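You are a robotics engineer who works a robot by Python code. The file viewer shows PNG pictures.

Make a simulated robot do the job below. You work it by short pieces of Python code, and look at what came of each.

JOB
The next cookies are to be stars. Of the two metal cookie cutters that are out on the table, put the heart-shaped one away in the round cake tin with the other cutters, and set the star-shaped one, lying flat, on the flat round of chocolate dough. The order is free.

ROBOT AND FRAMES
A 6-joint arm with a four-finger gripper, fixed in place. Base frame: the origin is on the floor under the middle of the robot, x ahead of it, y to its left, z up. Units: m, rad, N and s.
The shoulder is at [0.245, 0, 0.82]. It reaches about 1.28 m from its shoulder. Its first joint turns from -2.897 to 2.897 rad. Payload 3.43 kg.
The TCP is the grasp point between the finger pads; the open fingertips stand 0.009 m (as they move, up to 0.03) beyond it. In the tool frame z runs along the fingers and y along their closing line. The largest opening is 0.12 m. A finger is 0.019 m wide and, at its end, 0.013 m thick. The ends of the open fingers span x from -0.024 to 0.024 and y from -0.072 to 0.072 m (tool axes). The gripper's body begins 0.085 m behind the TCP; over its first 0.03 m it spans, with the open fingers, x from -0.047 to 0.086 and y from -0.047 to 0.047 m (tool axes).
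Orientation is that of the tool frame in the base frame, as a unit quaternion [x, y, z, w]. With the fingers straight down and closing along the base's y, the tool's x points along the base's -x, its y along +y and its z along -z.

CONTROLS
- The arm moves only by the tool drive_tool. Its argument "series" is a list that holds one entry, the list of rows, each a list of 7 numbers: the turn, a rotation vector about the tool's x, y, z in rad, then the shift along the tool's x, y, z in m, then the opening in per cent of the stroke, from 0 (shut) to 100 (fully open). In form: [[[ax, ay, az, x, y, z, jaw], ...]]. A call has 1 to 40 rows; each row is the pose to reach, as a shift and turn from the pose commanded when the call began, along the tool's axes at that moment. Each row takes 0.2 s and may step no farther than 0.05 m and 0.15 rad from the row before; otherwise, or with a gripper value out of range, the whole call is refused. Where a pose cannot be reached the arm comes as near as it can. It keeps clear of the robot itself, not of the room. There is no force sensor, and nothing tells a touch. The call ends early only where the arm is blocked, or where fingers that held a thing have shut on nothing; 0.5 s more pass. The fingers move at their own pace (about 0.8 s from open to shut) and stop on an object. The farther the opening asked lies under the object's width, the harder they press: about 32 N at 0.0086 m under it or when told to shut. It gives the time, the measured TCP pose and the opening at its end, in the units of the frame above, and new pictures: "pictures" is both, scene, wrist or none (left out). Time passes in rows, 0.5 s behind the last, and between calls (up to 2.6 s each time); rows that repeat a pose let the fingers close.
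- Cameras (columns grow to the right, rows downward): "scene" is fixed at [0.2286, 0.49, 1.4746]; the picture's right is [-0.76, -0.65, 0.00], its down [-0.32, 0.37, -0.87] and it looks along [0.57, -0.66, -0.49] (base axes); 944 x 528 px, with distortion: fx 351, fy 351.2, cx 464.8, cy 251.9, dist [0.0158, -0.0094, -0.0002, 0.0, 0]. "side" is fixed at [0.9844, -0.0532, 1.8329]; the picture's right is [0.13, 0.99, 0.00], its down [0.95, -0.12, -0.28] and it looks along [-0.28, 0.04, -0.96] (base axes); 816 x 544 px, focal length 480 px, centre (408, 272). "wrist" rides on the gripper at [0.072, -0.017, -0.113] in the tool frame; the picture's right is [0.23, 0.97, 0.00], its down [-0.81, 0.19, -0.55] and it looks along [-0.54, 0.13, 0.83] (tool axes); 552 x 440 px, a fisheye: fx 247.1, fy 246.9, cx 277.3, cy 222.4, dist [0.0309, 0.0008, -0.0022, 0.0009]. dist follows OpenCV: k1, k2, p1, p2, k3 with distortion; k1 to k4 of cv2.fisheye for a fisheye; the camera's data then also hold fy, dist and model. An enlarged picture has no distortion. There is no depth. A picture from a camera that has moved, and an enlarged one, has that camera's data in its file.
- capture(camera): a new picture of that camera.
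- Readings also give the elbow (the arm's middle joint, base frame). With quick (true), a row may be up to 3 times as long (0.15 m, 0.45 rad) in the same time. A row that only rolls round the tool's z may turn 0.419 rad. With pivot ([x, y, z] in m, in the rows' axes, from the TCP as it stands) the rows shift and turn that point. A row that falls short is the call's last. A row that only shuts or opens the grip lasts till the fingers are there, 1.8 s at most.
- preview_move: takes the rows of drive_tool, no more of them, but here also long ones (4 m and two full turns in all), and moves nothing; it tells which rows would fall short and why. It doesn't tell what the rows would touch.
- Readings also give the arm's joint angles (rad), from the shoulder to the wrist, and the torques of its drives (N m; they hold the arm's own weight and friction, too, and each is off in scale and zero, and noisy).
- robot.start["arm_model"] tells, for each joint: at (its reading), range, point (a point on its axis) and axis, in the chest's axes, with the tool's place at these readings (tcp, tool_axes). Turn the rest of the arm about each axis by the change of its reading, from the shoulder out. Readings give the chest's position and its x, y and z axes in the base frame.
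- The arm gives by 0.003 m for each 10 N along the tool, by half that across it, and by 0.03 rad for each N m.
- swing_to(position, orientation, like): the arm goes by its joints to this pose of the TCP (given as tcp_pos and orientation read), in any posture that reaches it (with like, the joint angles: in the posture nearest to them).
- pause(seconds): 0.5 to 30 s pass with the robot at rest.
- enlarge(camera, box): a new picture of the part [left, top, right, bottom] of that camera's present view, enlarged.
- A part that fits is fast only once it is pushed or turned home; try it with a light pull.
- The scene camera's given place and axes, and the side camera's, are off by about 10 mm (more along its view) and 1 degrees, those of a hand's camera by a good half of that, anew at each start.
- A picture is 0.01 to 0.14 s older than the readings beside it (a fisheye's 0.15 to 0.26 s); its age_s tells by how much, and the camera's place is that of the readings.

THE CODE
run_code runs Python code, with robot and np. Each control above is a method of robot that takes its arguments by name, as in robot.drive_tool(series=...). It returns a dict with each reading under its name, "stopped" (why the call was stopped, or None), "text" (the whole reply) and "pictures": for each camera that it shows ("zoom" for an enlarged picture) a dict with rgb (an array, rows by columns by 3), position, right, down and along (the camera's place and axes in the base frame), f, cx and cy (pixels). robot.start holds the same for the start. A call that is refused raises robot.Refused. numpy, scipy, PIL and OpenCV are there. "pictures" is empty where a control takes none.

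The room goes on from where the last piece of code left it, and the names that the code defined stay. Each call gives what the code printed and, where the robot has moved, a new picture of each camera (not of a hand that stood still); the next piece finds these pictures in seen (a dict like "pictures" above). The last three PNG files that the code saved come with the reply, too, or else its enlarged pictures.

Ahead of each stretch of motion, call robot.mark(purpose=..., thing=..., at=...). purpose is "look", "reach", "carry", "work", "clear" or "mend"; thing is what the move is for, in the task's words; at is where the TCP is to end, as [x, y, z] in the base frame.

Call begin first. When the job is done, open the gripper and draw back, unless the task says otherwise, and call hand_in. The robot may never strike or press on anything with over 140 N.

Request:
begin()

```text
The code runs in /workdir/runs/start0.
t: 0.0
tcp_pos: [0.3575, 0.2803, 1.0743]
orientation: [0.0, 1.0, 0.002, -0.001]
opening: 0.1194
joint angles: [-1.241, -0.504, 0.0, 1.421, -0.01, 1.564, 1.239]
joint torques: [0.27, -1.27, -1.02, -19.62, 0.01, 0.1, 0.2]
elbow: [0.1665, -0.2305, 1.2568]
chest position: [0.2554, -0.0011, 0.8157]
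chest axes: [[0.9999, 0.0, -0.0132], [0.0, 1.0, 0.0], [0.0132, 0.0, 0.9999]]
at 0 s; pictures: scene, wrist, side
```

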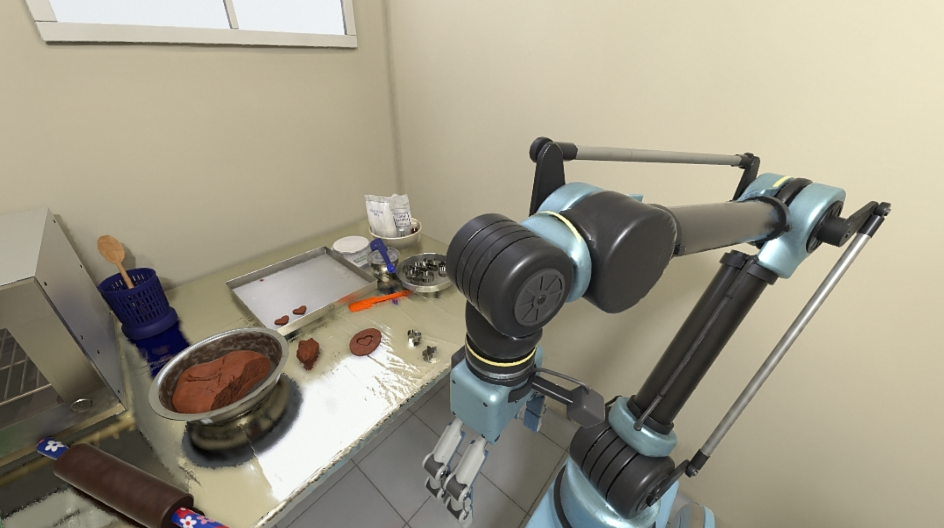

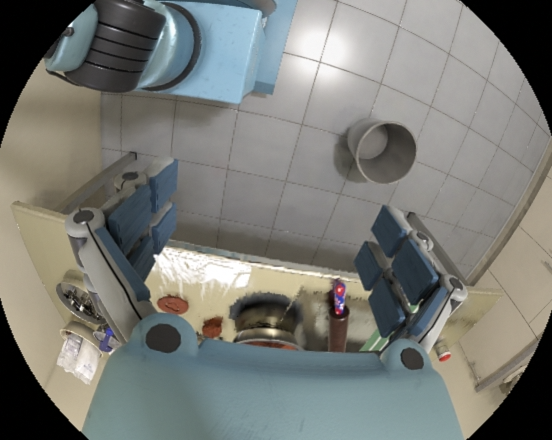

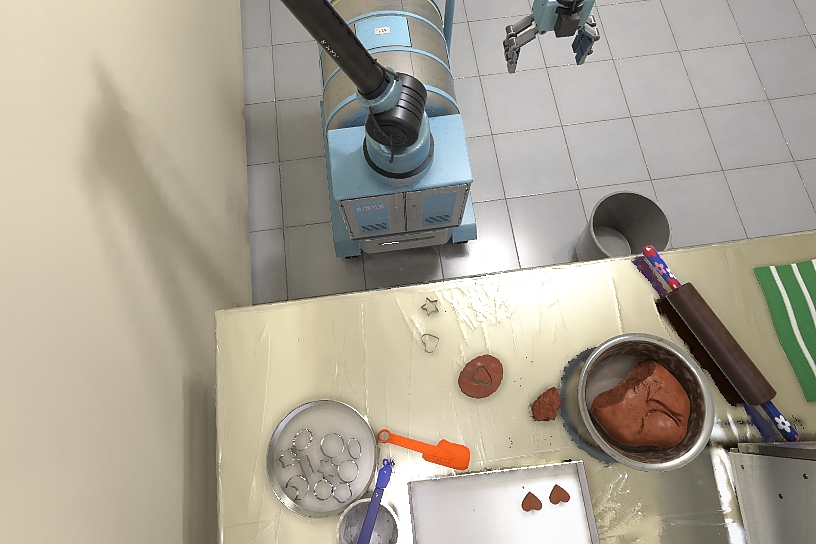

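```python
from PIL import Image
import cv2
print(robot.start.keys())
print(robot.start['arm_model'])
for k,v in robot.start['pictures'].items():
    print(k,{a:b for a,b in v.items() if a!='rgb'})
Z={}
def zoom(name,cam,box):
    r=robot.enlarge(camera=cam,box=box)
    p=r['pictures']['zoom']
    Z[name]=p
    Image.fromarray(p['rgb']).save(name+'.png')
    print(name,p['rgb'].shape,{a:b for a,b in p.items() if a!='rgb'})
    return p
zoom('s1','side',[385,280,521,410])
zoom('s2','side',[255,390,391,526])
zoom('c1','scene',[335,305,455,385])
```

```text
dict_keys(['stopped', 'text', 't', 'tcp_pos', 'orientation', 'opening', 'joint angles', 'joint torques', 'elbow', 'chest position', 'chest axes', 'pictures', 'arm_model'])
{'at': [-1.24006, -0.50492, 0.0, 1.42122, -0.00977, 1.56399, 1.23971], 'range': [[-2.86234, 2.86234], [-0.90757, 1.46608], [0.0, 0.0], [0.48869, 2.9147], [-2.86234, 2.86234], [-2.00713, 2.00713], [-3.00197, 3.00197]], 'point': [[-0.0087, 0.0, -0.1566], [-0.0109, 0.0, 0.0034], [-0.0361, -0.0684, 0.1339], [-0.0949, -0.228, 0.4384], [0.0461, 0.1852, 0.5061], [0.0786, 0.2798, 0.5065], [0.0802, 0.28, 0.4415]], 'axis': [[0.0132, 0.0, -0.9999], [0.0, 0.0, 0.0], [0.0, 0.0, 0.0], [0.0, 0.0, 0.0], [0.3247, 0.9458, 0.0043], [-0.9456, 0.3247, -0.0222], [0.0246, 0.0032, -0.9997]], 'slides': [False, False, False, False, False, False, False], 'tcp': [0.0846, 0.2806, 0.2636], 'tool_axes': [[-0.9997, -0.0004, -0.0246], [-0.0005, 1.0, 0.0032], [0.0246, 0.0032, -0.9997]]}
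scene {'position': array([0.2286, 0.49  , 1.4746]), 'right': array([-0.759, -0.651,  0.   ]), 'down': array([-0.3168,  0.3693, -0.8736]), 'along': array([ 0.5688, -0.6631, -0.4866]), 'f': 351.0, 'cx': 464.8, 'cy': 251.9, 'fy': 351.2, 'dist': array([ 0.0158, -0.0094, -0.0002,  0.    ,  0.    ]), 'model': 'radial', 'age_s': 0.052}
wrist {'position': array([0.2874, 0.2649, 1.1883]), 'right': array([-0.231 ,  0.973 ,  0.0034]), 'down': array([0.8113, 0.1907, 0.5527]), 'along': array([ 0.537 ,  0.1305, -0.8334]), 'f': 247.1, 'cx': 277.3, 'cy': 222.4, 'fy': 246.9, 'dist': array([ 0.0309,  0.0008, -0.0022,  0.0009]), 'model': 'fisheye', 'age_s': 0.203}
side {'position': array([ 0.9844, -0.0532,  1.8329]), 'right': array([0.1289, 0.9917, 0.    ]), 'down': array([ 0.951 , -0.1236, -0.2835]), 'along': array([-0.2811,  0.0365, -0.959 ]), 'f': 479.6, 'cx': 408.0, 'cy': 272.0, 'age_s': 0.067}
s1 (544, 816, 3) {'position': array([ 0.9844, -0.0532,  1.8329]), 'right': array([0.1289, 0.9917, 0.    ]), 'down': array([ 0.951 , -0.1236, -0.2835]), 'along': array([-0.2811,  0.0365, -0.959 ]), 'f': 2006.8, 'cx': 219.7, 'cy': -33.5, 'age_s': 0.067}
s2 (544, 816, 3) {'position': array([ 0.9844, -0.0532,  1.8329]), 'right': array([0.1289, 0.9917, 0.    ]), 'down': array([ 0.951 , -0.1236, -0.2835]), 'along': array([-0.2811,  0.0365, -0.959 ]), 'f': 1918.2, 'cx': 748.0, 'cy': -472.0, 'age_s': 0.067}
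c1 (523, 944, 3) {'position': array([0.2286, 0.49  , 1.4746]), 'right': array([-0.759, -0.651,  0.   ]), 'down': array([-0.3168,  0.3693, -0.8736]), 'along': array([ 0.5688, -0.6631, -0.4866]), 'f': 2300.1, 'cx': 928.3, 'cy': -346.8, 'age_s': 0.052}
at 0 s; pictures: s1.png, s2.png, c1.png
```

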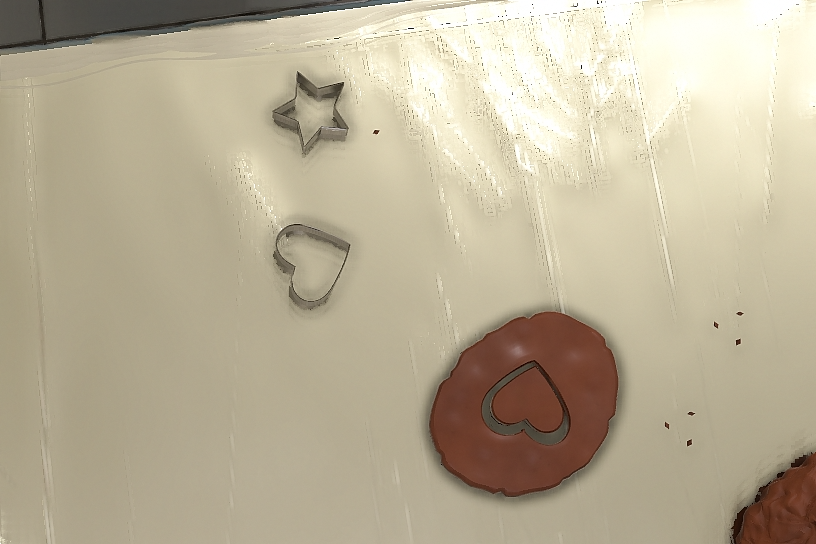

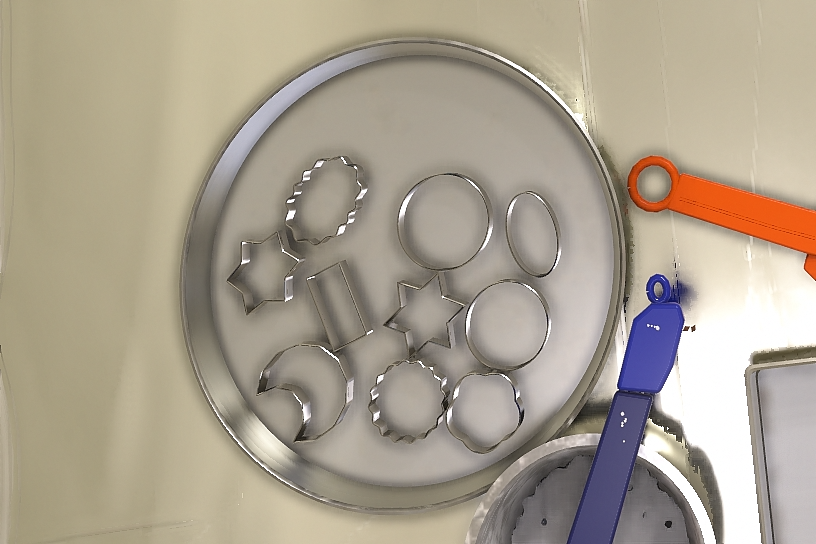

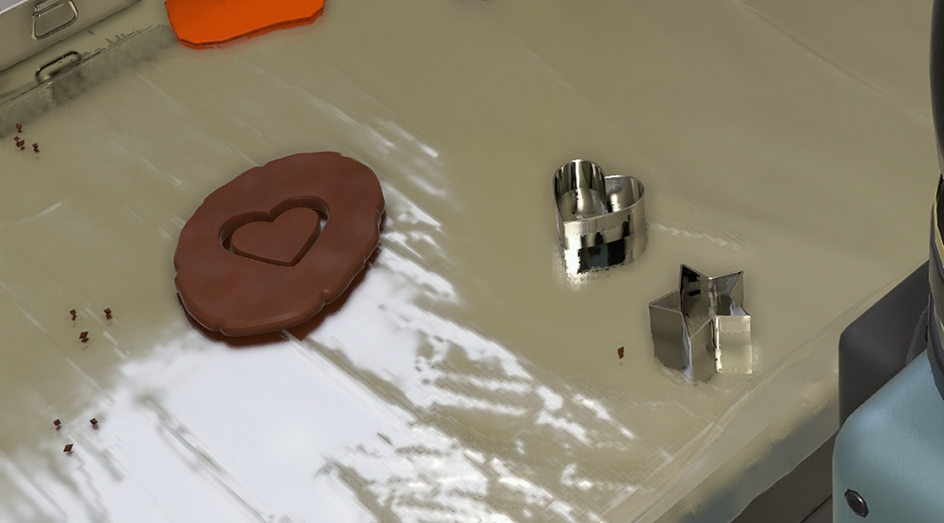

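```python
def ray(p,u,v):
    fy=p.get('fy',p['f'])
    K=np.array([[p['f'],0,p['cx']],[0,fy,p['cy']],[0,0,1.]])
    m=p.get('model')
    pt=np.array([[[u,v]]],float)
    if m=='fisheye': x,y=cv2.fisheye.undistortPoints(pt,K,np.array(p['dist']))[0,0]
    elif m=='radial': x,y=cv2.undistortPoints(pt,K,np.array(p['dist']))[0,0]
    else: x,y=(u-p['cx'])/p['f'],(v-p['cy'])/fy
    d=x*np.array(p['right'])+y*np.array(p['down'])+np.array(p['along'])
    return np.array(p['position']),d/np.linalg.norm(d)
def tri(rs):
    A=np.zeros((3,3));b=np.zeros(3)
    for o,d in rs:
        M=np.eye(3)-np.outer(d,d);A+=M;b+=M@o
    x=np.linalg.solve(A,b)
    return x,[float(np.linalg.norm(np.cross(x-o,d))) for o,d in rs]
def onz(p,u,v,z):
    o,d=ray(p,u,v);return o+d*(z-o[2])/d[2]
def proj(p,X):
    X=np.atleast_2d(np.array(X,float))-p['position']
    c=np.stack([X@p['right'],X@p['down'],X@p['along']],1)
    K=np.array([[p['f'],0,p['cx']],[0,p.get('fy',p['f']),p['cy']],[0,0,1.]])
    m=p.get('model')
    if m=='fisheye': return cv2.fisheye.projectPoints(c[None],np.zeros(3),np.zeros(3),K,np.array(p['dist']))[0].reshape(-1,2)
    return cv2.projectPoints(c,np.zeros(3),np.zeros(3),K,np.array(p['dist']) if m else np.zeros(5))[0].reshape(-1,2)
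np.set_printoptions(precision=4,suppress=True)
for n,a,b in [('crumb',(376,132),(620.5,353)),('c2',(716,325),(94,424)),('c3',(740,314),(68,448)),('c4',(738,342),(56.5,424)),('c5',(667,425),(108,314)),('c6',(691,413.5),(84,336)),('c7',(689,442),(73,315)),('hearttip',(350,244),(563,222)),('doughtip',(536,361),(293,266))]:
    print(n,tri([ray(Z['s1'],*a),ray(Z['c1'],*b)]))
zoom('s3','side',[395,290,465,360])
zoom('c2','scene',[395,320,450,370])
zoom('c3','scene',[370,235,470,305])
```

```text
crumb (array([0.7724, 0.0561, 0.7649]), [0.004161837049466102, 0.004161837049466018])
c2 (array([0.8992, 0.2178, 0.7687]), [0.003136169790451264, 0.003136169790451222])
c3 (array([0.8953, 0.2312, 0.7695]), [0.0030549673773140862, 0.0030549673773142025])
c4 (array([0.9095, 0.2275, 0.7694]), [0.0028823855884737544, 0.002882385588473657])
c5 (array([0.9462, 0.1821, 0.7697]), [0.003304662836601712, 0.003304662836601541])
c6 (array([0.9422, 0.1955, 0.7703]), [0.0031976563991893926, 0.003197656399189301])
c7 (array([0.9563, 0.1918, 0.77  ]), [0.0030655310116609086, 0.0030655310116610227])
hearttip (array([0.8332, 0.0317, 0.782 ]), [0.00413928292931818, 0.004139282929318153])
doughtip (array([0.9053, 0.1191, 0.7758]), [0.003878607516339553, 0.0038786075163393906])
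s3 (544, 816, 3) {'position': array([ 0.9844, -0.0532,  1.8329]), 'right': array([0.1289, 0.9917, 0.    ]), 'down': array([ 0.951 , -0.1236, -0.2835]), 'along': array([-0.2811,  0.0365, -0.959 ]), 'f': 3726.8, 'cx': 237.0, 'cy': -139.9, 'age_s': 0.067}
c2 (523, 944, 3) {'position': array([0.2286, 0.49  , 1.4746]), 'right': array([-0.759, -0.651,  0.   ]), 'down': array([-0.3168,  0.3693, -0.8736]), 'along': array([ 0.5688, -0.6631, -0.4866]), 'f': 3688.2, 'cx': 915.5, 'cy': -714.9, 'age_s': 0.052}
c3 (523, 944, 3) {'position': array([0.2286, 0.49  , 1.4746]), 'right': array([-0.759, -0.651,  0.   ]), 'down': array([-0.3168,  0.3693, -0.8736]), 'along': array([ 0.5688, -0.6631, -0.4866]), 'f': 2627.9, 'cx': 806.6, 'cy': 126.1, 'age_s': 0.052}
at 0 s; pictures: s3.png, c2.png, c3.png
```

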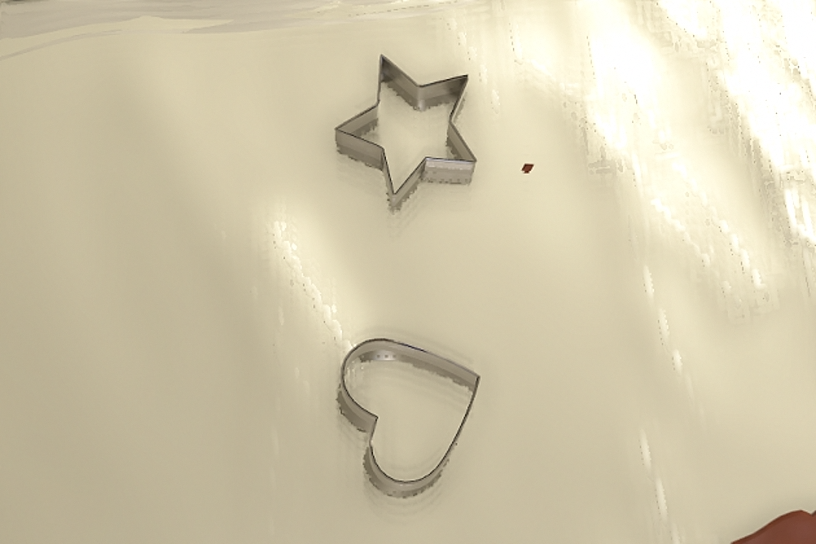

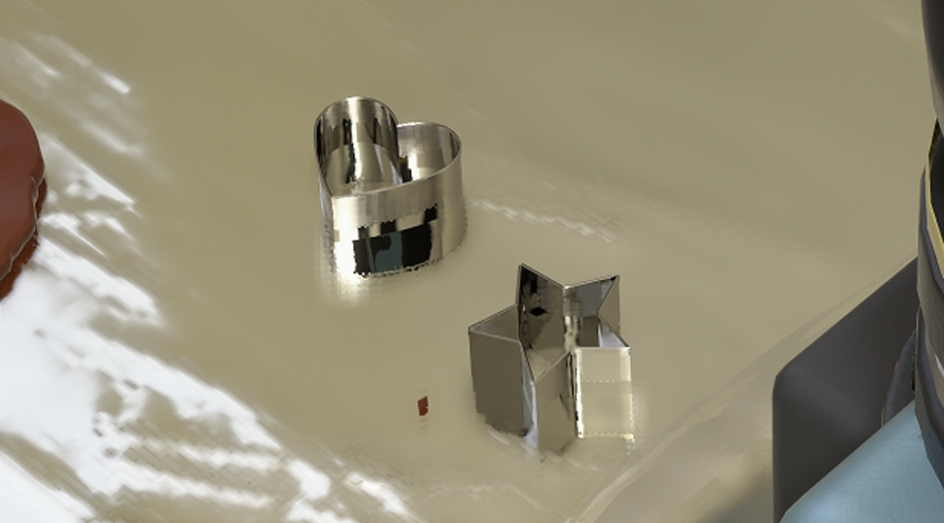

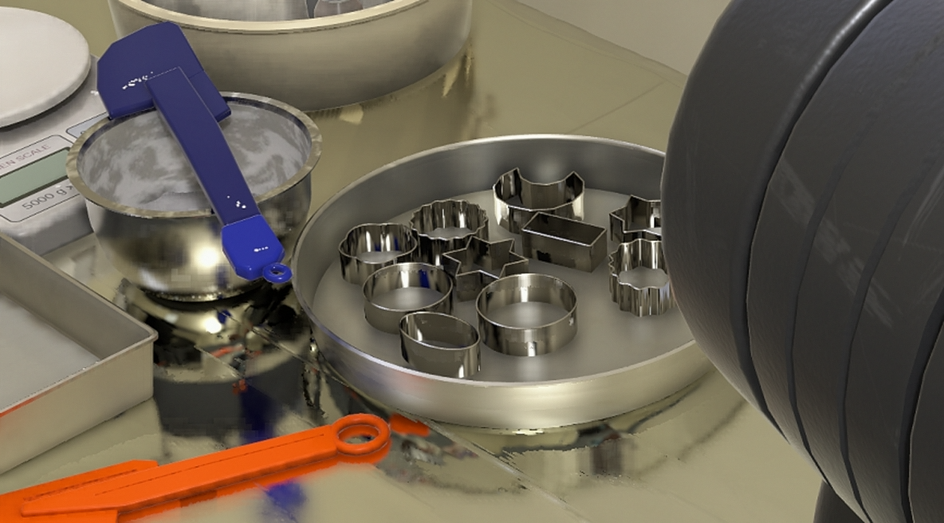

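```python
sS=[(382,54),(468,75),(476,160),(394,194),(335,128)]
sC=[(629,348),(537,380),(469,328),(522,264),(620,275)]
T=[]
for a,b in zip(sS,sC):
    x,e=tri([ray(Z['s3'],*a),ray(Z['c2'],*b)]);T.append(x);print(x,e)
T=np.array(T);print('star',T.mean(0))
for n,a,b in [('tip',(479,377),(332,197)),('notch',(377,417),(398,126)),('crumb',(528,168),(423,406))]:
    print(n,tri([ray(Z['s3'],*a),ray(Z['c2'],*b)]))
H=[(479,377),(440,357),(400,342),(375,339),(352,350),(342,372),(348,397),(377,417),(370,445),(380,470),(405,482),(432,472),(455,440),(470,405)]
print(np.array([onz(Z['s3'],*h,0.782) for h in H]))
for n,a,b in [('rect1',(306,279),(606,229)),('rect2',(344,260),(591,246)),('rect3',(373,331),(522,228)),('rect4',(335,351),(538,212)),('bluering',(658,288),(277,271)),('orangering',(653,183),(361,432))]:
    print(n,tri([ray(Z['s2'],*a),ray(Z['c3'],*b)]))
print('dough',[onz(Z['s1'],*h,0.776) for h in [(525,403),(430,420),(618,380),(550,312),(505,495)]])
print('tin', [onz(Z['s2'],*h,0.80) for h in [(405,275),(180,285),(627,260),(415,38),(390,514)]])
print('free',[onz(Z['s2'],*h,0.775) for h in [(415,115),(415,55),(445,180),(345,165)]])
zoom('w0','wrist',[40,130,500,380])
zoom('g1','scene',[380,340,620,528])
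zoom('g2','side',[480,0,630,100])
```

```text
[0.7363 0.0174 0.7794] [0.004676353784765188, 0.004676353784765239]
[0.7458 0.041  0.7802] [0.0048677316746735845, 0.004867731674673429]
[0.7713 0.0399 0.7808] [0.004483537918660475, 0.004483537918660298]
[0.7778 0.015  0.7804] [0.0046757707304246636, 0.004675770730424677]
[0.7562 0.0008 0.7796] [0.004850175025506616, 0.00485017502550678]
star [0.7575 0.0228 0.7801]
tip (array([0.8334, 0.0314, 0.7817]), [0.004542899705591229, 0.004542899705591264])
notch (array([0.8407, 0.0011, 0.7816]), [0.004672709193931879, 0.004672709193931925])
crumb (array([0.7725, 0.056 , 0.7651]), [0.004446960549553912, 0.004446960549553929])
[[ 0.8362  0.035   0.782 ]
 [ 0.8291  0.0249  0.782 ]
 [ 0.8234  0.0142  0.782 ]
 [ 0.8217  0.0073  0.782 ]
 [ 0.8239  0.0004  0.782 ]
 [ 0.8298 -0.0032  0.782 ]
 [ 0.837  -0.0025  0.782 ]
 [ 0.8436  0.0048  0.782 ]
 [ 0.8511  0.0018  0.782 ]
 [ 0.8584  0.0036  0.782 ]
 [ 0.8626  0.0101  0.782 ]
 [ 0.8609  0.018   0.782 ]
 [ 0.8528  0.0257  0.782 ]
 [ 0.8436  0.0313  0.782 ]]
rect1 (array([ 1.0405, -0.2928,  0.7888]), [0.006338148687112362, 0.006338148687112199])
rect2 (array([ 1.0332, -0.2734,  0.7907]), [0.007376693832739181, 0.007376693832739229])
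rect3 (array([ 1.0685, -0.2607,  0.7931]), [0.007253284108922082, 0.007253284108921772])
rect4 (array([ 1.0761, -0.2802,  0.7907]), [0.0064203030450262315, 0.0064203030450263685])
bluering (array([ 1.0646, -0.1115,  0.8419]), [0.00461292252742964, 0.004612922527429545])
orangering (array([ 1.0185, -0.1126,  0.774 ]), [0.005466458355511169, 0.005466458355510995])
dough [array([0.9278, 0.113 , 0.776 ]), array([0.93 , 0.063, 0.776]), array([0.9225, 0.1627, 0.776 ]), array([0.8836, 0.1339, 0.776 ]), array([0.9718, 0.095 , 0.776 ])]
tin [array([ 1.0483, -0.2357,  0.8   ]), array([ 1.0384, -0.3483,  0.8   ]), array([ 1.0557, -0.1241,  0.8   ]), array([ 0.9338, -0.2215,  0.8   ]), array([ 1.1561, -0.2515,  0.8   ])]
free [array([ 0.9718, -0.2287,  0.775 ]), array([ 0.9413, -0.2263,  0.775 ]), array([ 1.0062, -0.2158,  0.775 ]), array([ 0.9921, -0.2671,  0.775 ])]
w0 (552, 552, 3) {'position': array([0.2874, 0.2649, 1.1883]), 'right': array([-0.231 ,  0.973 ,  0.0034]), 'down': array([0.8113, 0.1907, 0.5527]), 'along': array([ 0.537 ,  0.1305, -0.8334]), 'f': 174.3, 'cx': 293.4, 'cy': 227.6, 'age_s': 0.203}
g1 (523, 944, 3) {'position': array([0.2286, 0.49  , 1.4746]), 'right': array([-0.759, -0.651,  0.   ]), 'down': array([-0.3168,  0.3693, -0.8736]), 'along': array([ 0.5688, -0.6631, -0.4866]), 'f': 983.8, 'cx': 373.8, 'cy': -246.1, 'age_s': 0.052}
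g2 (544, 816, 3) {'position': array([ 0.9844, -0.0532,  1.8329]), 'right': array([0.1289, 0.9917, 0.    ]), 'down': array([ 0.951 , -0.1236, -0.2835]), 'along': array([-0.2811,  0.0365, -0.959 ]), 'f': 2608.8, 'cx': -391.7, 'cy': 1479.7, 'age_s': 0.067}
at 0 s; pictures: w0.png, g1.png, g2.png
```

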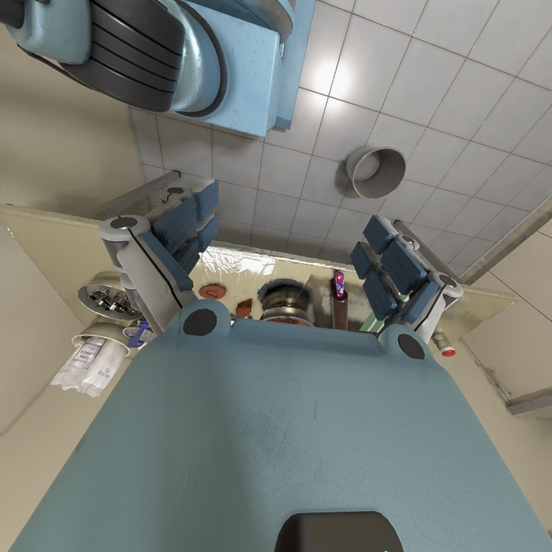

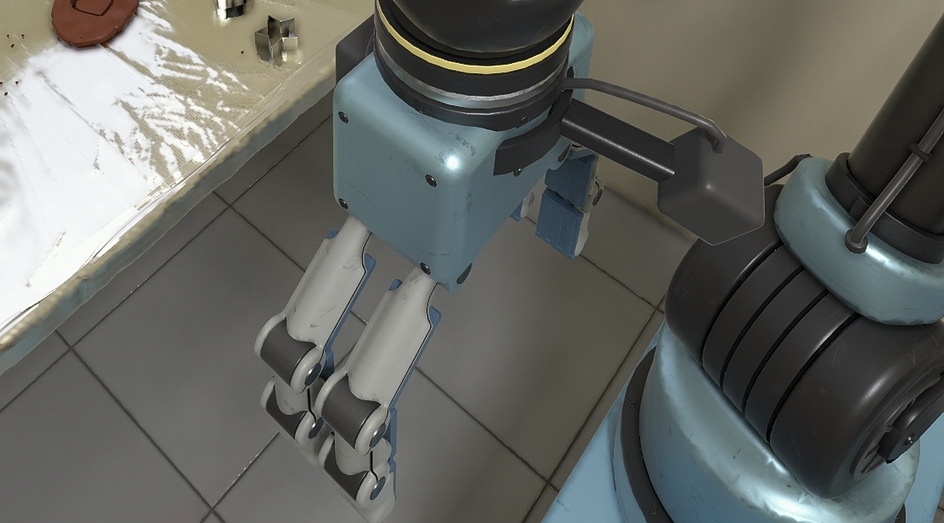

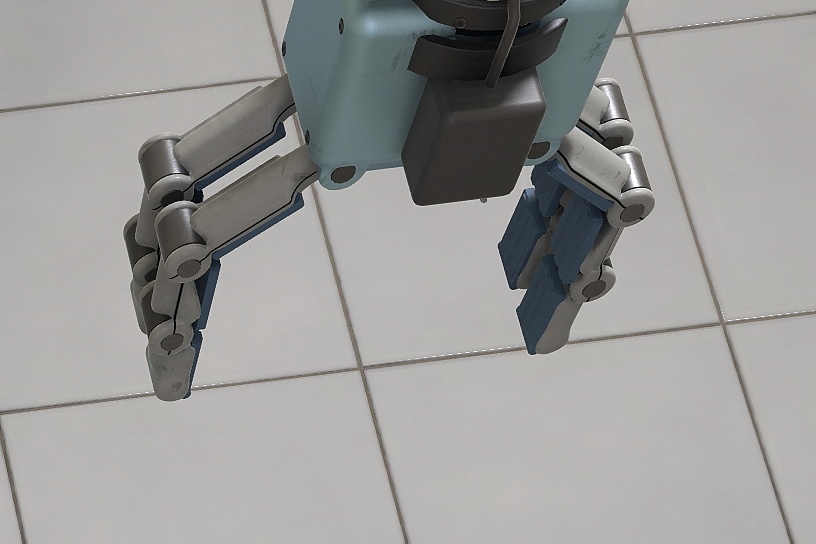

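```python
from scipy.spatial.transform import Rotation as Rot, Slerp
def Rdown(yaw_deg):
    return Rot.from_euler('z',yaw_deg,degrees=True)*Rot.from_quat([0,1,0,0])
cmd={'p':np.array(robot.start['tcp_pos']),'R':Rot.from_quat(robot.start['orientation']),'j':100.}
last=robot.start
def bez(P,t):
    P=[np.array(p,float) for p in P]
    while len(P)>1: P=[a*(1-t)+b*t for a,b in zip(P[:-1],P[1:])]
    return P[0]
def plan(ctrl,R=None,jaw=None,step=0.04,n=None,rspan=(0,1),jspan=(0,1)):
    R=cmd['R'] if R is None else R
    jaw=cmd['j'] if jaw is None else jaw
    P=[cmd['p']]+list(ctrl)
    ts=np.linspace(0,1,400);C=np.array([bez(P,t) for t in ts])
    L=np.r_[0,np.cumsum(np.linalg.norm(np.diff(C,axis=0),axis=1))]
    rv=(cmd['R'].inv()*R).as_rotvec()
    if n is None: n=int(max(3,np.ceil(1.3*L[-1]/step),np.ceil(1.3*np.linalg.norm(rv)/0.12/(rspan[1]-rspan[0]))))
    rows=[];W=[]
    for i in range(1,n+1):
        u=i/n;s=0.5*u+0.5*(0.5-0.5*np.cos(np.pi*u))
        p=np.array([np.interp(s*L[-1],L,C[:,k]) for k in range(3)])
        sr=np.clip((s-rspan[0])/(rspan[1]-rspan[0]),0,1);sj=np.clip((s-jspan[0])/(jspan[1]-jspan[0]),0,1)
        rows.append([*map(float,rv*sr),*map(float,cmd['R'].inv().apply(p-cmd['p'])),float(cmd['j']+(jaw-cmd['j'])*sj)]);W.append(p)
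    return rows,np.array(W)
def run(rows):
    global last
    r=robot.drive_tool(series=[rows])
    e=np.array(rows[-1])
    cmd['p']=cmd['p']+cmd['R'].apply(e[3:6]);cmd['R']=cmd['R']*Rot.from_rotvec(e[:3]);cmd['j']=float(e[6])
    last=r
    print(r['text']);print('cmd',cmd['p'],cmd['R'].as_quat())
    return r
def zoom(name,cam,box,save=True):
    r=robot.enlarge(camera=cam,box=[int(round(b)) for b in box])
    p=dict(r['pictures']['zoom']);p['cam']=cam;p['tcp']=np.array(last['tcp_pos']);p['q']=np.array(last['orientation']);p['open']=last['opening']
    Z[name]=p
    if save: Image.fromarray(p['rgb']).save(name+'.png')
    print(name,p['rgb'].shape,p['f'],p['cx'],p['cy'])
    return p
for k,p in Z.items():
    p['cam']={'s':'side','c':'scene','w':'wrist'}.get(k[0]);p['tcp']=np.array(last['tcp_pos']);p['q']=np.array(last['orientation'])
Z['g1']['cam']='scene';Z['g2']['cam']='side'
rows,W=plan([[0.55,0.17,1.05],[0.745,0.065,0.95]],Rdown(13.5),58,step=0.045)
print(W);print(robot.preview_move(series=[rows])['text'])
zoom('wl0','wrist',[100,140,210,270]);zoom('wr0','wrist',[340,190,450,310]);zoom('wd0','wrist',[140,270,240,350])
print({a:b for a,b in Z['wl0'].items() if a!='rgb'})
```

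```text
[[0.3742 0.2707 1.072 ]
 [0.3958 0.2584 1.0687]
 [0.4218 0.2436 1.0641]
 [0.4516 0.2268 1.0579]
 [0.4844 0.2083 1.0501]
 [0.5192 0.1888 1.0407]
 [0.5548 0.169  1.0297]
 [0.5902 0.1494 1.0176]
 [0.6243 0.1307 1.0048]
 [0.656  0.1133 0.9918]
 [0.6845 0.0977 0.9792]
 [0.7091 0.0844 0.9678]
 [0.7294 0.0734 0.9579]
 [0.745  0.065  0.95  ]]
every row is in reach
wl0 (552, 552, 3) 852.7 774.8 353.4
wr0 (552, 552, 3) 913.3 -237.6 146.7
wd0 (552, 552, 3) 1055.5 714.1 -159.8
{'position': array([0.2874, 0.2649, 1.1883]), 'right': array([-0.231 ,  0.973 ,  0.0034]), 'down': array([0.8113, 0.1907, 0.5527]), 'along': array([ 0.537 ,  0.1305, -0.8334]), 'f': 852.7, 'cx': 774.8, 'cy': 353.4, 'age_s': 0.203, 'cam': 'wrist', 'tcp': array([0.3575, 0.2803, 1.0743]), 'q': array([ 0.   ,  1.   ,  0.002, -0.001]), 'open': 0.1194}
at 0 s; pictures: scene, wrist, side, wl0.png, wr0.png, wd0.png
```

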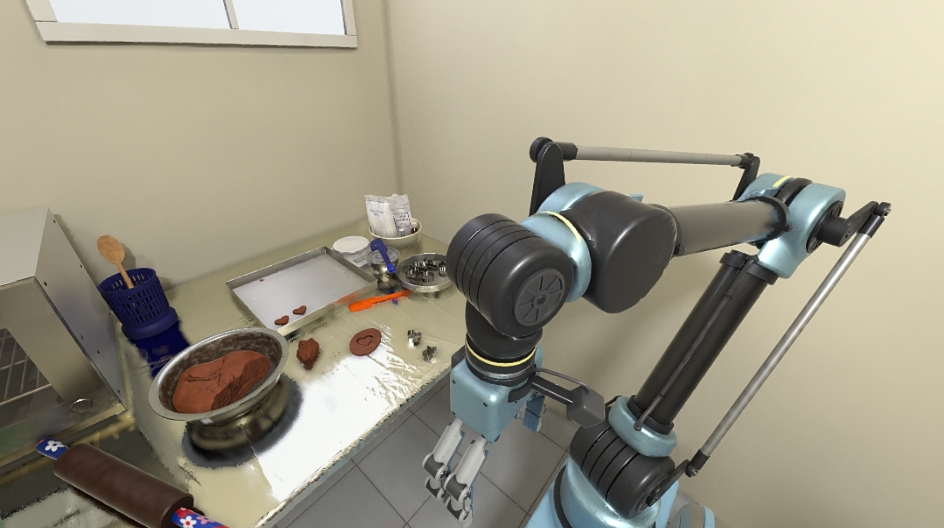

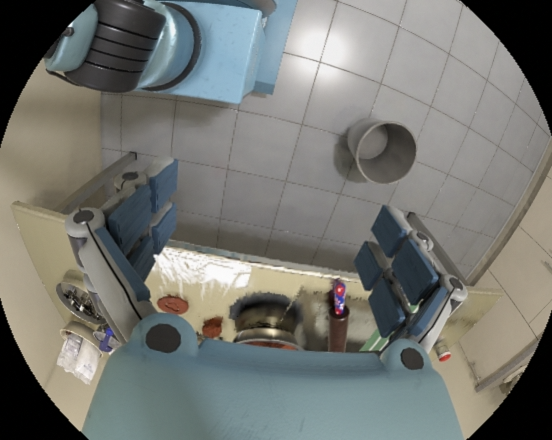

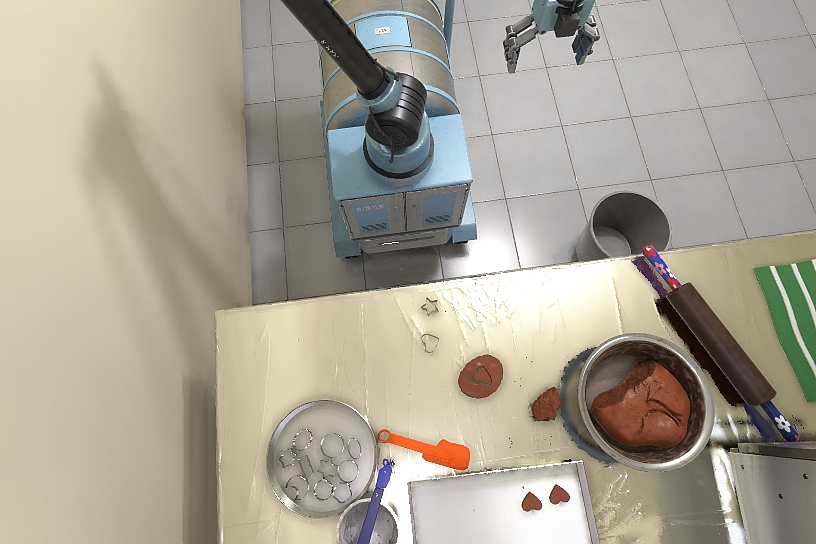

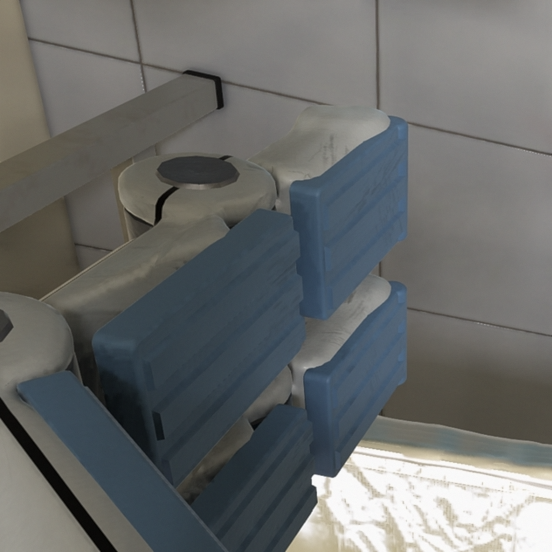

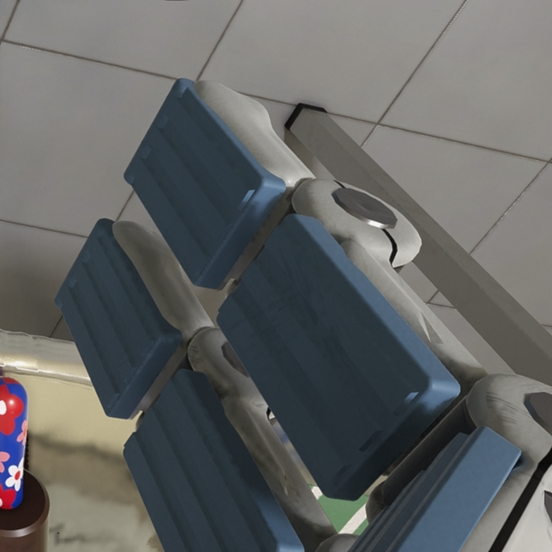

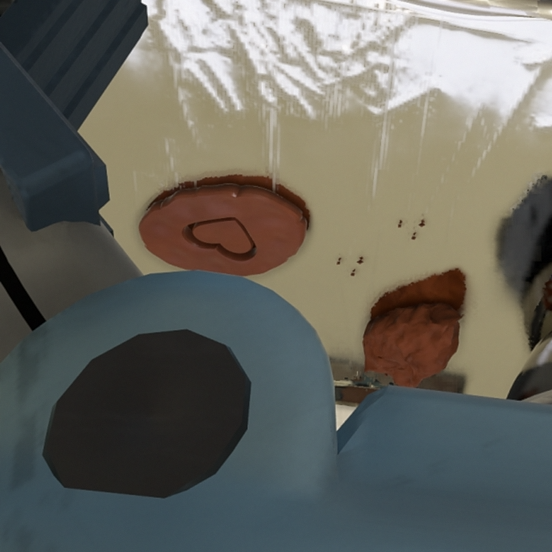

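```python
robot.mark(purpose='reach',thing='heart-shaped cookie cutter',at=[0.838,0.015,0.795])
rows,W=plan([[0.62,0.135,1.03],[0.765,0.055,0.93]],Rdown(13.5),56,step=0.046)
r=run(rows)
p=robot.capture(camera='wrist')['pictures']['wrist']
print(proj(p,[[0.757,0.023,0.78],[0.838,0.015,0.78],[0.925,0.11,0.775],[0.93,0.2,0.77],[1.04,-0.24,0.78]]))
```

```text
t: 4.0
tcp_pos: [0.7656, 0.0561, 0.9298]
orientation: [-0.119, 0.993, -0.001, -0.001]
opening: 0.0663
joint angles: [-0.112, -0.024, 0.0, 1.88, -0.003, 1.56, -0.127]
joint torques: [-0.35, -17.52, -1.04, -18.96, -0.02, -0.04, 0.23]
elbow: [0.2321, -0.003, 1.3183]
joints allow a turn about the tool's z of: [3.142, -2.793]
chest position: [0.2554, -0.0011, 0.8157]
chest axes: [[0.9999, 0.0, -0.0132], [0.0, 1.0, 0.0], [0.0132, 0.0, 0.9999]]
cmd [0.765 0.055 0.93 ] [-0.1175  0.9931  0.     -0.    ]
[[253.7519 125.124 ]
 [219.4279 183.7702]
 [261.1756 258.0743]
 [311.4524 276.9012]
 [ 55.4954 226.8858]]
at 4 s; pictures: scene, wrist, side
```

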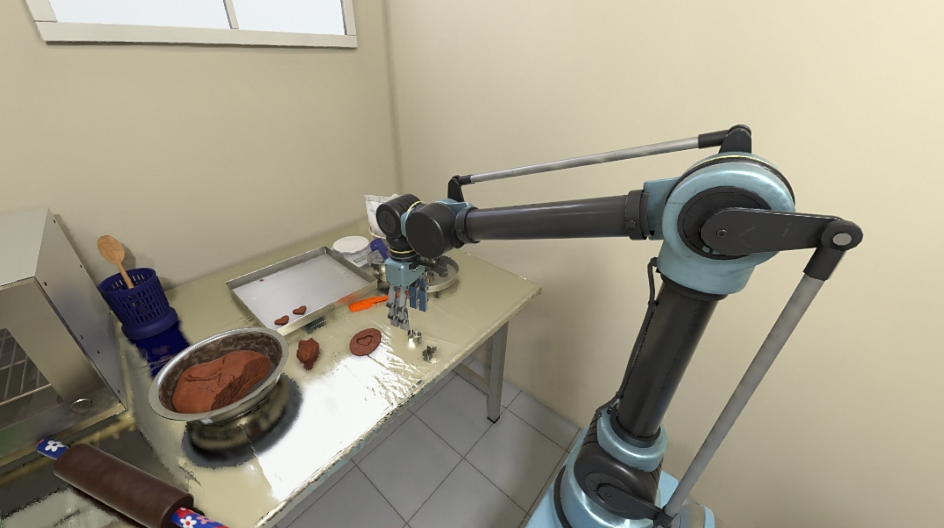

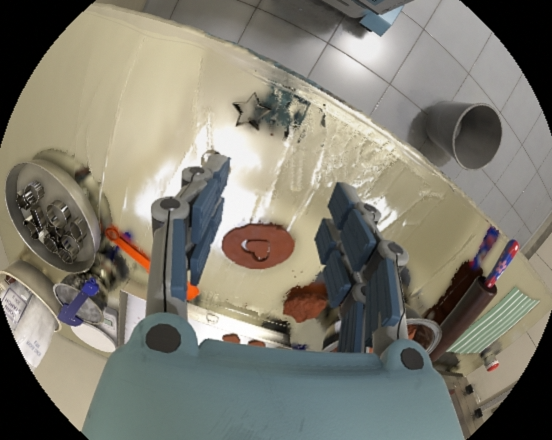

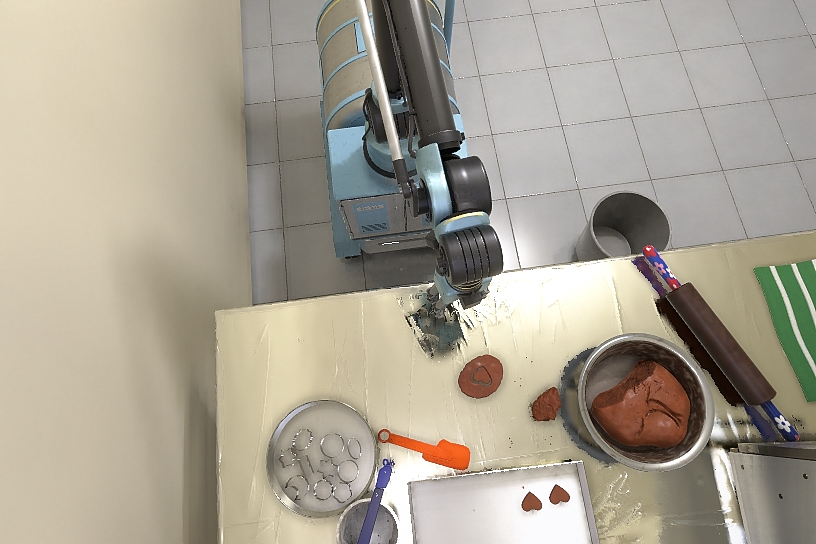

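```python
zoom('ws1','wrist',[195,80,295,180]);zoom('wd1','wrist',[215,195,335,315]);zoom('wt1','wrist',[5,150,135,290])
```

```text
ws1 (552, 552, 3) 1115.9 446.6 745.4
wd1 (552, 552, 3) 1066.8 286.9 123.1
wt1 (552, 552, 3) 439.0 833.4 283.8
at 4 s; pictures: ws1.png, wd1.png, wt1.png
```

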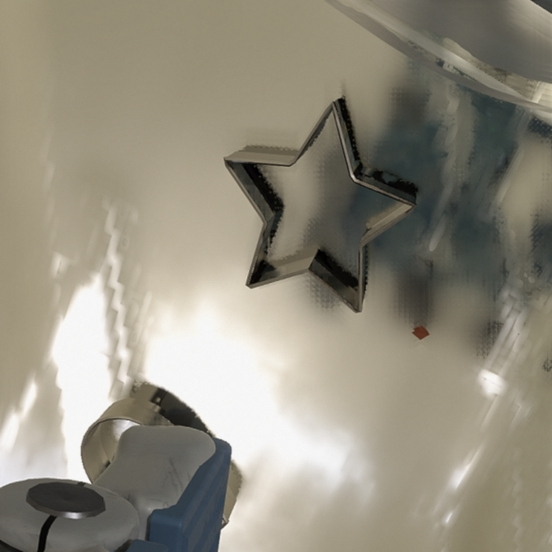

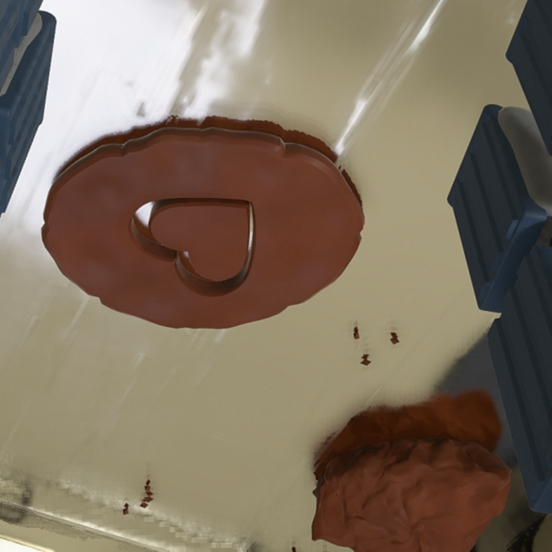

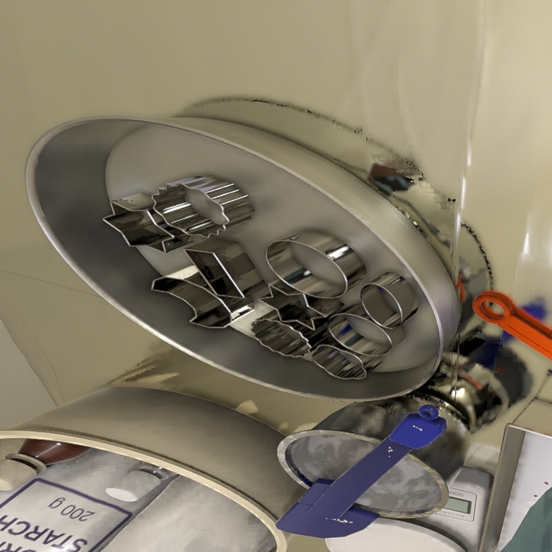

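```python
zoom('wl1','wrist',[150,140,260,270]);zoom('wr1','wrist',[295,170,405,290]);zoom('cg1','scene',[370,255,450,340])
```

```text
wl1 (552, 552, 3) 936.0 581.4 353.0
wr1 (552, 552, 3) 1020.9 -55.7 239.4
cg1 (523, 944, 3) 2162.8 809.0 -18.9
at 4 s; pictures: wl1.png, wr1.png, cg1.png
```

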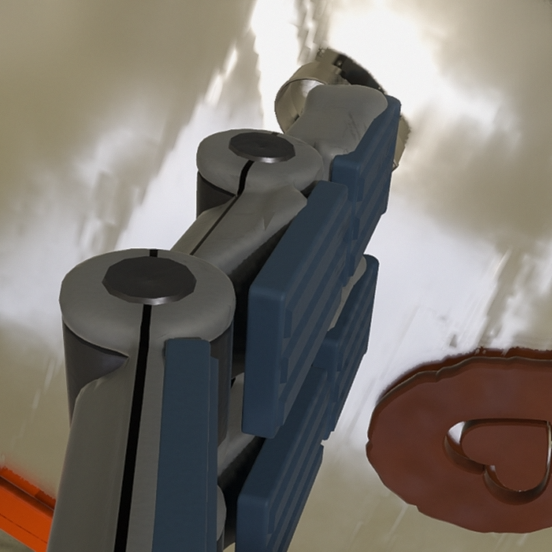

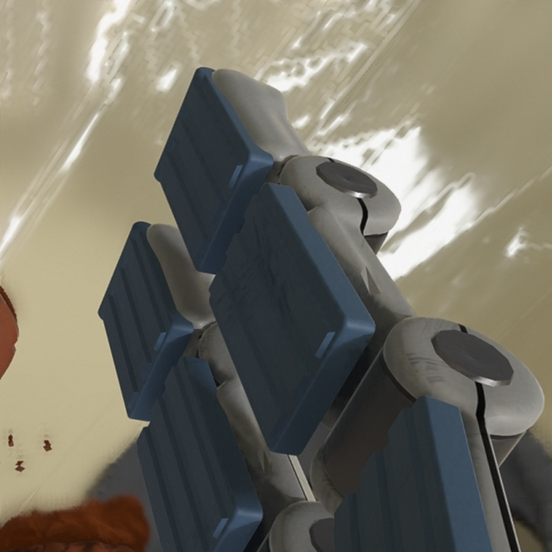

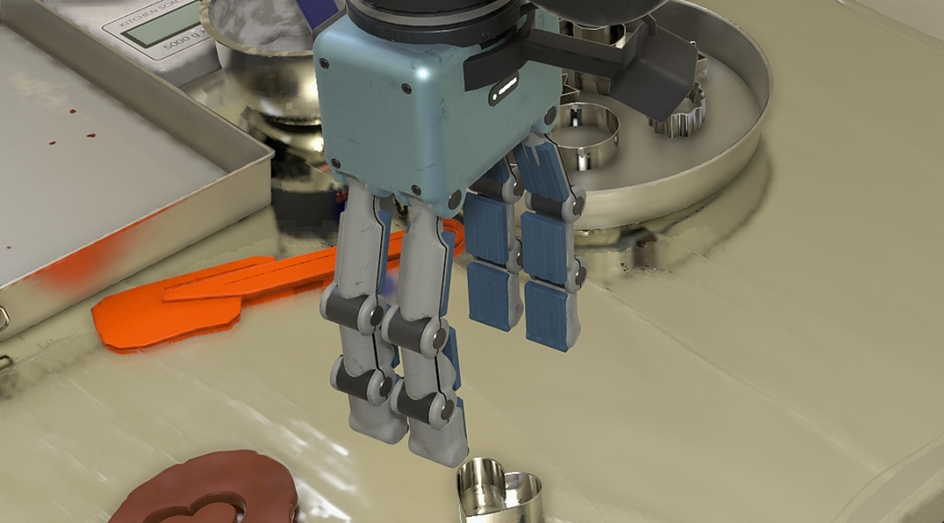

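```python
from scipy.optimize import least_squares
OBS=[]
def ob(img,**kw):
    for k,v in kw.items(): OBS.append((img,k,v))
ob('s3',t0=(382,54),t1=(468,75),t2=(476,160),t3=(394,194),t4=(335,128),htip=(479,377),hnotch=(377,417),k1=(528,168))
ob('c2',t0=(629,348),t1=(537,380),t2=(469,328),t3=(522,264),t4=(620,275),htip=(332,197),hnotch=(398,126),k1=(423,404))
ob('s1',k2=(716,325),k3=(740,314),k4=(738,342),k5=(667,425),k6=(691,413.5),k7=(689,442),dtip=(536,361))
ob('c1',k2=(94,423),k3=(68,447),k4=(56.5,423),k5=(108,313),k6=(84,335),k7=(73,313),dtip=(293,266))
ob('wd0',k2=(401,224),k3=(422.5,224),k4=(414,236.5),k5=(339,261.5),k6=(360.5,261.5),k7=(353,273.5))
ob('ws1',t0=(333,102),t1=(415,206),t2=(360,312),t3=(247,287),t4=(224,159),k1=(421,332))
ob('wd1',k5=(356,333),k6=(394,340),k7=(365.5,361))
ob('s2',r1=(306,279),r2=(344,260),r3=(373,331),r4=(335,351),blue=(658,288),orange=(653,183))
ob('c3',r1=(606,229),r2=(591,246),r3=(522,228),r4=(538,212),blue=(277,271),orange=(361,430))
ob('wt1',r1=(185,250),r2=(214,253),r3=(243,297),blue=(428,412),orange=(493,307))
FO=[]
xs=[0.0238,0.0052,-0.0052,-0.0238]
def fo(img,side,key,pts):
    for x,pt in zip(xs,pts):
        if pt is not None: FO.append((img,x,side,key,pt))
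Z['g2']['open']=0.1194
fo('wl0',-1,0,[(408,120),(407,236),(407,284),(406,380)])
fo('wr0',1,0,[(180,78),(123,177),(101,218),(54,302)])
fo('wl1',-1,1,[(402,99),(387,211),(379,258),(366,353)])
fo('wr1',1,1,[(198,67),(154,175),(136,222),(98,314)])
fo('cg1',-1,1,[(567,352),(526,338),(508,332),(468,318)])
fo('g2',1,0,[(530,354),(517,311),(511,289),(498,247)])
fo('g2',-1,0,[(189,398)])
CAM={'scene':np.zeros(6),'side':np.zeros(6),'wrist':np.zeros(6)}
def corr(p,c=None,cam=None):
    c=CAM[cam or p['cam']] if c is None else c
    A=np.stack([p['right'],p['down'],p['along']],1)
    B=A@Rot.from_rotvec(c[:3]).as_matrix()
    q=dict(p);q['position']=np.array(p['position'])+A@c[3:];q['right'],q['down'],q['along']=B.T
    return q
def pp(p,X):
    d=X-p['position'];z=d@p['along']
    return np.array([p['cx']+p['f']*(d@p['right'])/z,p['cy']+p['f']*(d@p['down'])/z])
def BA(show=True):
    global LM,FZ
    names=sorted({k for _,k,_ in OBS});nk=max(f[3] for f in FO)+1
    X0=[tri([ray(corr(Z[i]),*v) for i,k,v in OBS if k==n])[0] for n in names]
    x0=np.r_[np.zeros(18),np.full(nk,0.02),np.zeros(nk),np.ravel(X0)]
    def res(x,lab=None):
        cs=dict(zip(['scene','side','wrist'],x[:18].reshape(3,6)));fz=x[18:18+nk];fy=x[18+nk:18+2*nk];L=dict(zip(names,x[18+2*nk:].reshape(-1,3)))
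        P={i:corr(Z[i],cs[Z[i]['cam']]) for i in {o[0] for o in OBS}|{f[0] for f in FO}}
        r=[]
        for i,k,v in OBS:
            s=1.5 if Z[i]['cam']!='wrist' else 2.0
            e=(pp(P[i],L[k])-v);r+=list(e/s)
            if lab is not None: lab.append((i,k,e))
        for i,xx,sd,k,v in FO:
            p=Z[i];X=p['tcp']+Rot.from_quat(p['q']).apply([xx,sd*(p['open']/2+fy[k]),fz[k]])
            e=(pp(P[i],X)-v);r+=list(e/3)
            if lab is not None: lab.append((i,xx,e))
        for n,c in cs.items():
            s=0.55 if n=='wrist' else 1
            r+=list(c[:3]/(0.014*s))+list(c[3:]/(np.array([0.008,0.008,0.014])*s))
        r.append((fz[0]-0.009)/0.001);r+=list(fy/0.001)
        ks=[L[n][2] for n in names if n[0]=='k'];r+=list((np.array(ks)-np.mean(ks))/0.001)
        return np.array(r)
    s=least_squares(res,x0,loss='soft_l1',x_scale=0.01)
    x=s.x;lab=[];res(x,lab)
    for n,c in zip(['scene','side','wrist'],x[:18].reshape(3,6)): CAM[n]=c;print(n,c)
    FZ=x[18:18+nk];print('fz',FZ,'fy',x[18+nk:18+2*nk],'cost',s.cost)
    sd=np.sqrt(np.diag(np.linalg.inv(s.jac.T@s.jac)))[18+2*nk:].reshape(-1,3)
    LM=dict(zip(names,x[18+2*nk:].reshape(-1,3)))
    for n,d in zip(names,sd): print(n,LM[n],d)
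    print([(i,k,e.round(1)) for i,k,e in lab if np.linalg.norm(e)>3.5])
BA()
```

```text
scene [-0.0083  0.0048 -0.0156  0.0064 -0.0001 -0.0033]
side [ 0.0066 -0.0046  0.0041 -0.0131 -0.0068 -0.0091]
wrist [ 0.0099  0.0125 -0.0013 -0.0021 -0.0038 -0.001 ]
fz [0.009  0.0304] fy [-0.0004  0.0011] cost 182.4197687221838
blue [ 1.057  -0.1261  0.8224] [0.0018 0.0011 0.0023]
dtip [0.8925 0.1094 0.7594] [0.0011 0.001  0.0022]
hnotch [ 0.8269 -0.0107  0.7674] [0.0008 0.0007 0.002 ]
htip [0.8194 0.0201 0.7676] [0.0008 0.0007 0.0019]
k1 [0.7572 0.0451 0.753 ] [0.0007 0.0007 0.002 ]
k2 [0.8858 0.2098 0.7528] [0.0011 0.0011 0.0021]
k3 [0.882  0.2234 0.7534] [0.0011 0.0011 0.0021]
k4 [0.8965 0.2196 0.7531] [0.0011 0.0012 0.0021]
k5 [0.9341 0.1734 0.7525] [0.0011 0.0011 0.0021]
k6 [0.93   0.1871 0.7531] [0.0011 0.0011 0.0021]
k7 [0.9445 0.1832 0.7529] [0.0011 0.0011 0.0021]
orange [ 1.0089 -0.1275  0.7554] [0.0017 0.0011 0.0027]
r1 [ 1.0323 -0.3119  0.7701] [0.0022 0.0018 0.003 ]
r2 [ 1.0248 -0.2923  0.7721] [0.0021 0.0018 0.003 ]
r3 [ 1.0611 -0.28    0.7731] [0.0023 0.0019 0.0031]
r4 [ 1.0689 -0.2994  0.7707] [0.0024 0.0018 0.0032]
t0 [0.7205 0.0059 0.7681] [0.0007 0.0007 0.0019]
t1 [0.7302 0.0301 0.7687] [0.0007 0.0007 0.0019]
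t2 [0.7562 0.0289 0.7685] [0.0007 0.0007 0.0019]
t3 [0.763  0.0034 0.7679] [0.0007 0.0007 0.002 ]
t4 [ 0.741  -0.011   0.7677] [0.0007 0.0007 0.002 ]
[('wl0', 0.0238, array([-3.3, -2.8])), ('wl0', 0.0052, array([-3.4, -3.6])), ('wl0', -0.0052, array([-4. ,  5.7])), ('wl0', -0.0238, array([-3.9,  1.6])), ('wr0', 0.0238, array([-9.3, -2. ])), ('wr0', 0.0052, array([-6.6, -3.1])), ('wr0', -0.0052, array([-11.9,   5.2])), ('wr0', -0.0238, array([-9.2,  1.1])), ('wl1', 0.0238, array([5.8, 1.6])), ('wl1', 0.0052, array([ 5.2, -2.9])), ('wl1', -0.0052, array([5.3, 4.4])), ('wl1', -0.0238, array([ 5.4, -2. ])), ('wr1', 0.0238, array([7.1, 1.3])), ('wr1', 0.0052, array([ 8.3, -2.4])), ('wr1', -0.0052, array([4.5, 3.7])), ('wr1', -0.0238, array([ 6.8, -1.5])), ('g2', 0.0238, array([-33.2, -85.7])), ('g2', 0.0052, array([-8.4, -0.5])), ('g2', -0.0052, array([ 4.3, 45.3])), ('g2', -0.0238, array([ 29.3, 130.3])), ('g2', 0.0238, array([-15.3, -91.8]))]
at 4 s; pictures: none, as the robot has not moved
```

```python
FO[:]=[f for f in FO if f[0]!='g2']
fo('g2',1,0,[(530,354),(517,311),(511,289),(498,247)][::-1])
fo('g2',-1,0,[None,None,None,(189,398)])
FO[:]=[(i,np.sign(x)*0.0045 if abs(x)<0.01 else x,s,k,v) for i,x,s,k,v in FO]
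xs[:]=[0.0238,0.0045,-0.0045,-0.0238]
BA()
for n in ['wl0','wl1']:
    p=Z[n];R=Rot.from_quat(p['q']).inv();print(R.apply(p['position']-p['tcp']),R.apply(p['right']),R.apply(p['along']))
```

```text
scene [-0.0043  0.0084 -0.0124  0.0025  0.0049  0.0052]
side [-0.0002 -0.0118  0.0107 -0.0038 -0.0142  0.0011]
wrist [ 0.0073  0.0075  0.0006 -0.0014 -0.004  -0.0005]
fz [0.0089 0.0298] fy [0.     0.0011] cost 38.67037472206409
blue [ 1.0528 -0.1254  0.826 ] [0.0015 0.0011 0.0021]
dtip [0.8915 0.1078 0.7625] [0.001 0.001 0.002]
hnotch [ 0.8261 -0.0106  0.7706] [0.0008 0.0007 0.0018]
htip [0.8188 0.0199 0.7707] [0.0007 0.0007 0.0018]
k1 [0.7575 0.0448 0.7559] [0.0006 0.0007 0.0018]
k2 [0.8854 0.2069 0.7557] [0.001  0.0011 0.002 ]
k3 [0.8817 0.2204 0.7562] [0.001  0.0011 0.002 ]
k4 [0.896  0.2166 0.7559] [0.001  0.0011 0.002 ]
k5 [0.933  0.1708 0.7557] [0.001  0.001  0.0019]
k6 [0.929  0.1844 0.7562] [0.001  0.001  0.0019]
k7 [0.9433 0.1805 0.7561] [0.001  0.001  0.0019]
orange [ 1.0057 -0.127   0.7594] [0.0015 0.0011 0.0025]
r1 [ 1.0281 -0.3097  0.7742] [0.0019 0.0017 0.0028]
r2 [ 1.0207 -0.2902  0.7762] [0.0019 0.0017 0.0027]
r3 [ 1.0567 -0.2782  0.7773] [0.002  0.0018 0.0028]
r4 [ 1.0644 -0.2975  0.7748] [0.0021 0.0017 0.003 ]
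t0 [0.721  0.0063 0.7708] [0.0006 0.0007 0.0018]
t1 [0.7307 0.0302 0.7714] [0.0006 0.0007 0.0018]
t2 [0.7564 0.0289 0.7712] [0.0006 0.0007 0.0018]
t3 [0.763  0.0037 0.7708] [0.0006 0.0007 0.0018]
t4 [ 0.7411 -0.0105  0.7706] [0.0006 0.0007 0.0018]
[('wl0', 0.0238, array([-8.9, -4.2])), ('wl0', np.float64(0.0045), array([-7.9, -0.4])), ('wl0', np.float64(-0.0045), array([-8. ,  1.3])), ('wl0', -0.0238, array([-7.,  1.])), ('wr0', 0.0238, array([-4.6, -3.5])), ('wr0', np.float64(0.0045), array([-4.1, -0.7])), ('wr0', np.float64(-0.0045), array([-5.8,  1.1])), ('wr0', -0.0238, array([-5.1,  0.5])), ('wl1', 0.0238, array([4.1, 1.1])), ('wl1', np.float64(0.0045), array([3.5, 0.9])), ('wl1', np.float64(-0.0045), array([4.9, 1.2])), ('wl1', -0.0238, array([ 5. , -1.4])), ('wr1', 0.0238, array([ 9.1, -0. ])), ('wr1', np.float64(0.0045), array([8.7, 0.8])), ('wr1', np.float64(-0.0045), array([7.8, 0. ])), ('wr1', -0.0238, array([ 8.8, -1.2])), ('g2', -0.0238, array([3.9, 1. ]))]
[ 0.0703 -0.0149 -0.1139] [0.231 0.973 0.001] [-0.5387  0.1272  0.8328]
[ 0.0717 -0.0175 -0.1145] [ 0.2294  0.9733 -0.0005] [-0.5378  0.1272  0.8334]
at 4 s; pictures: none, as the robot has not moved
```

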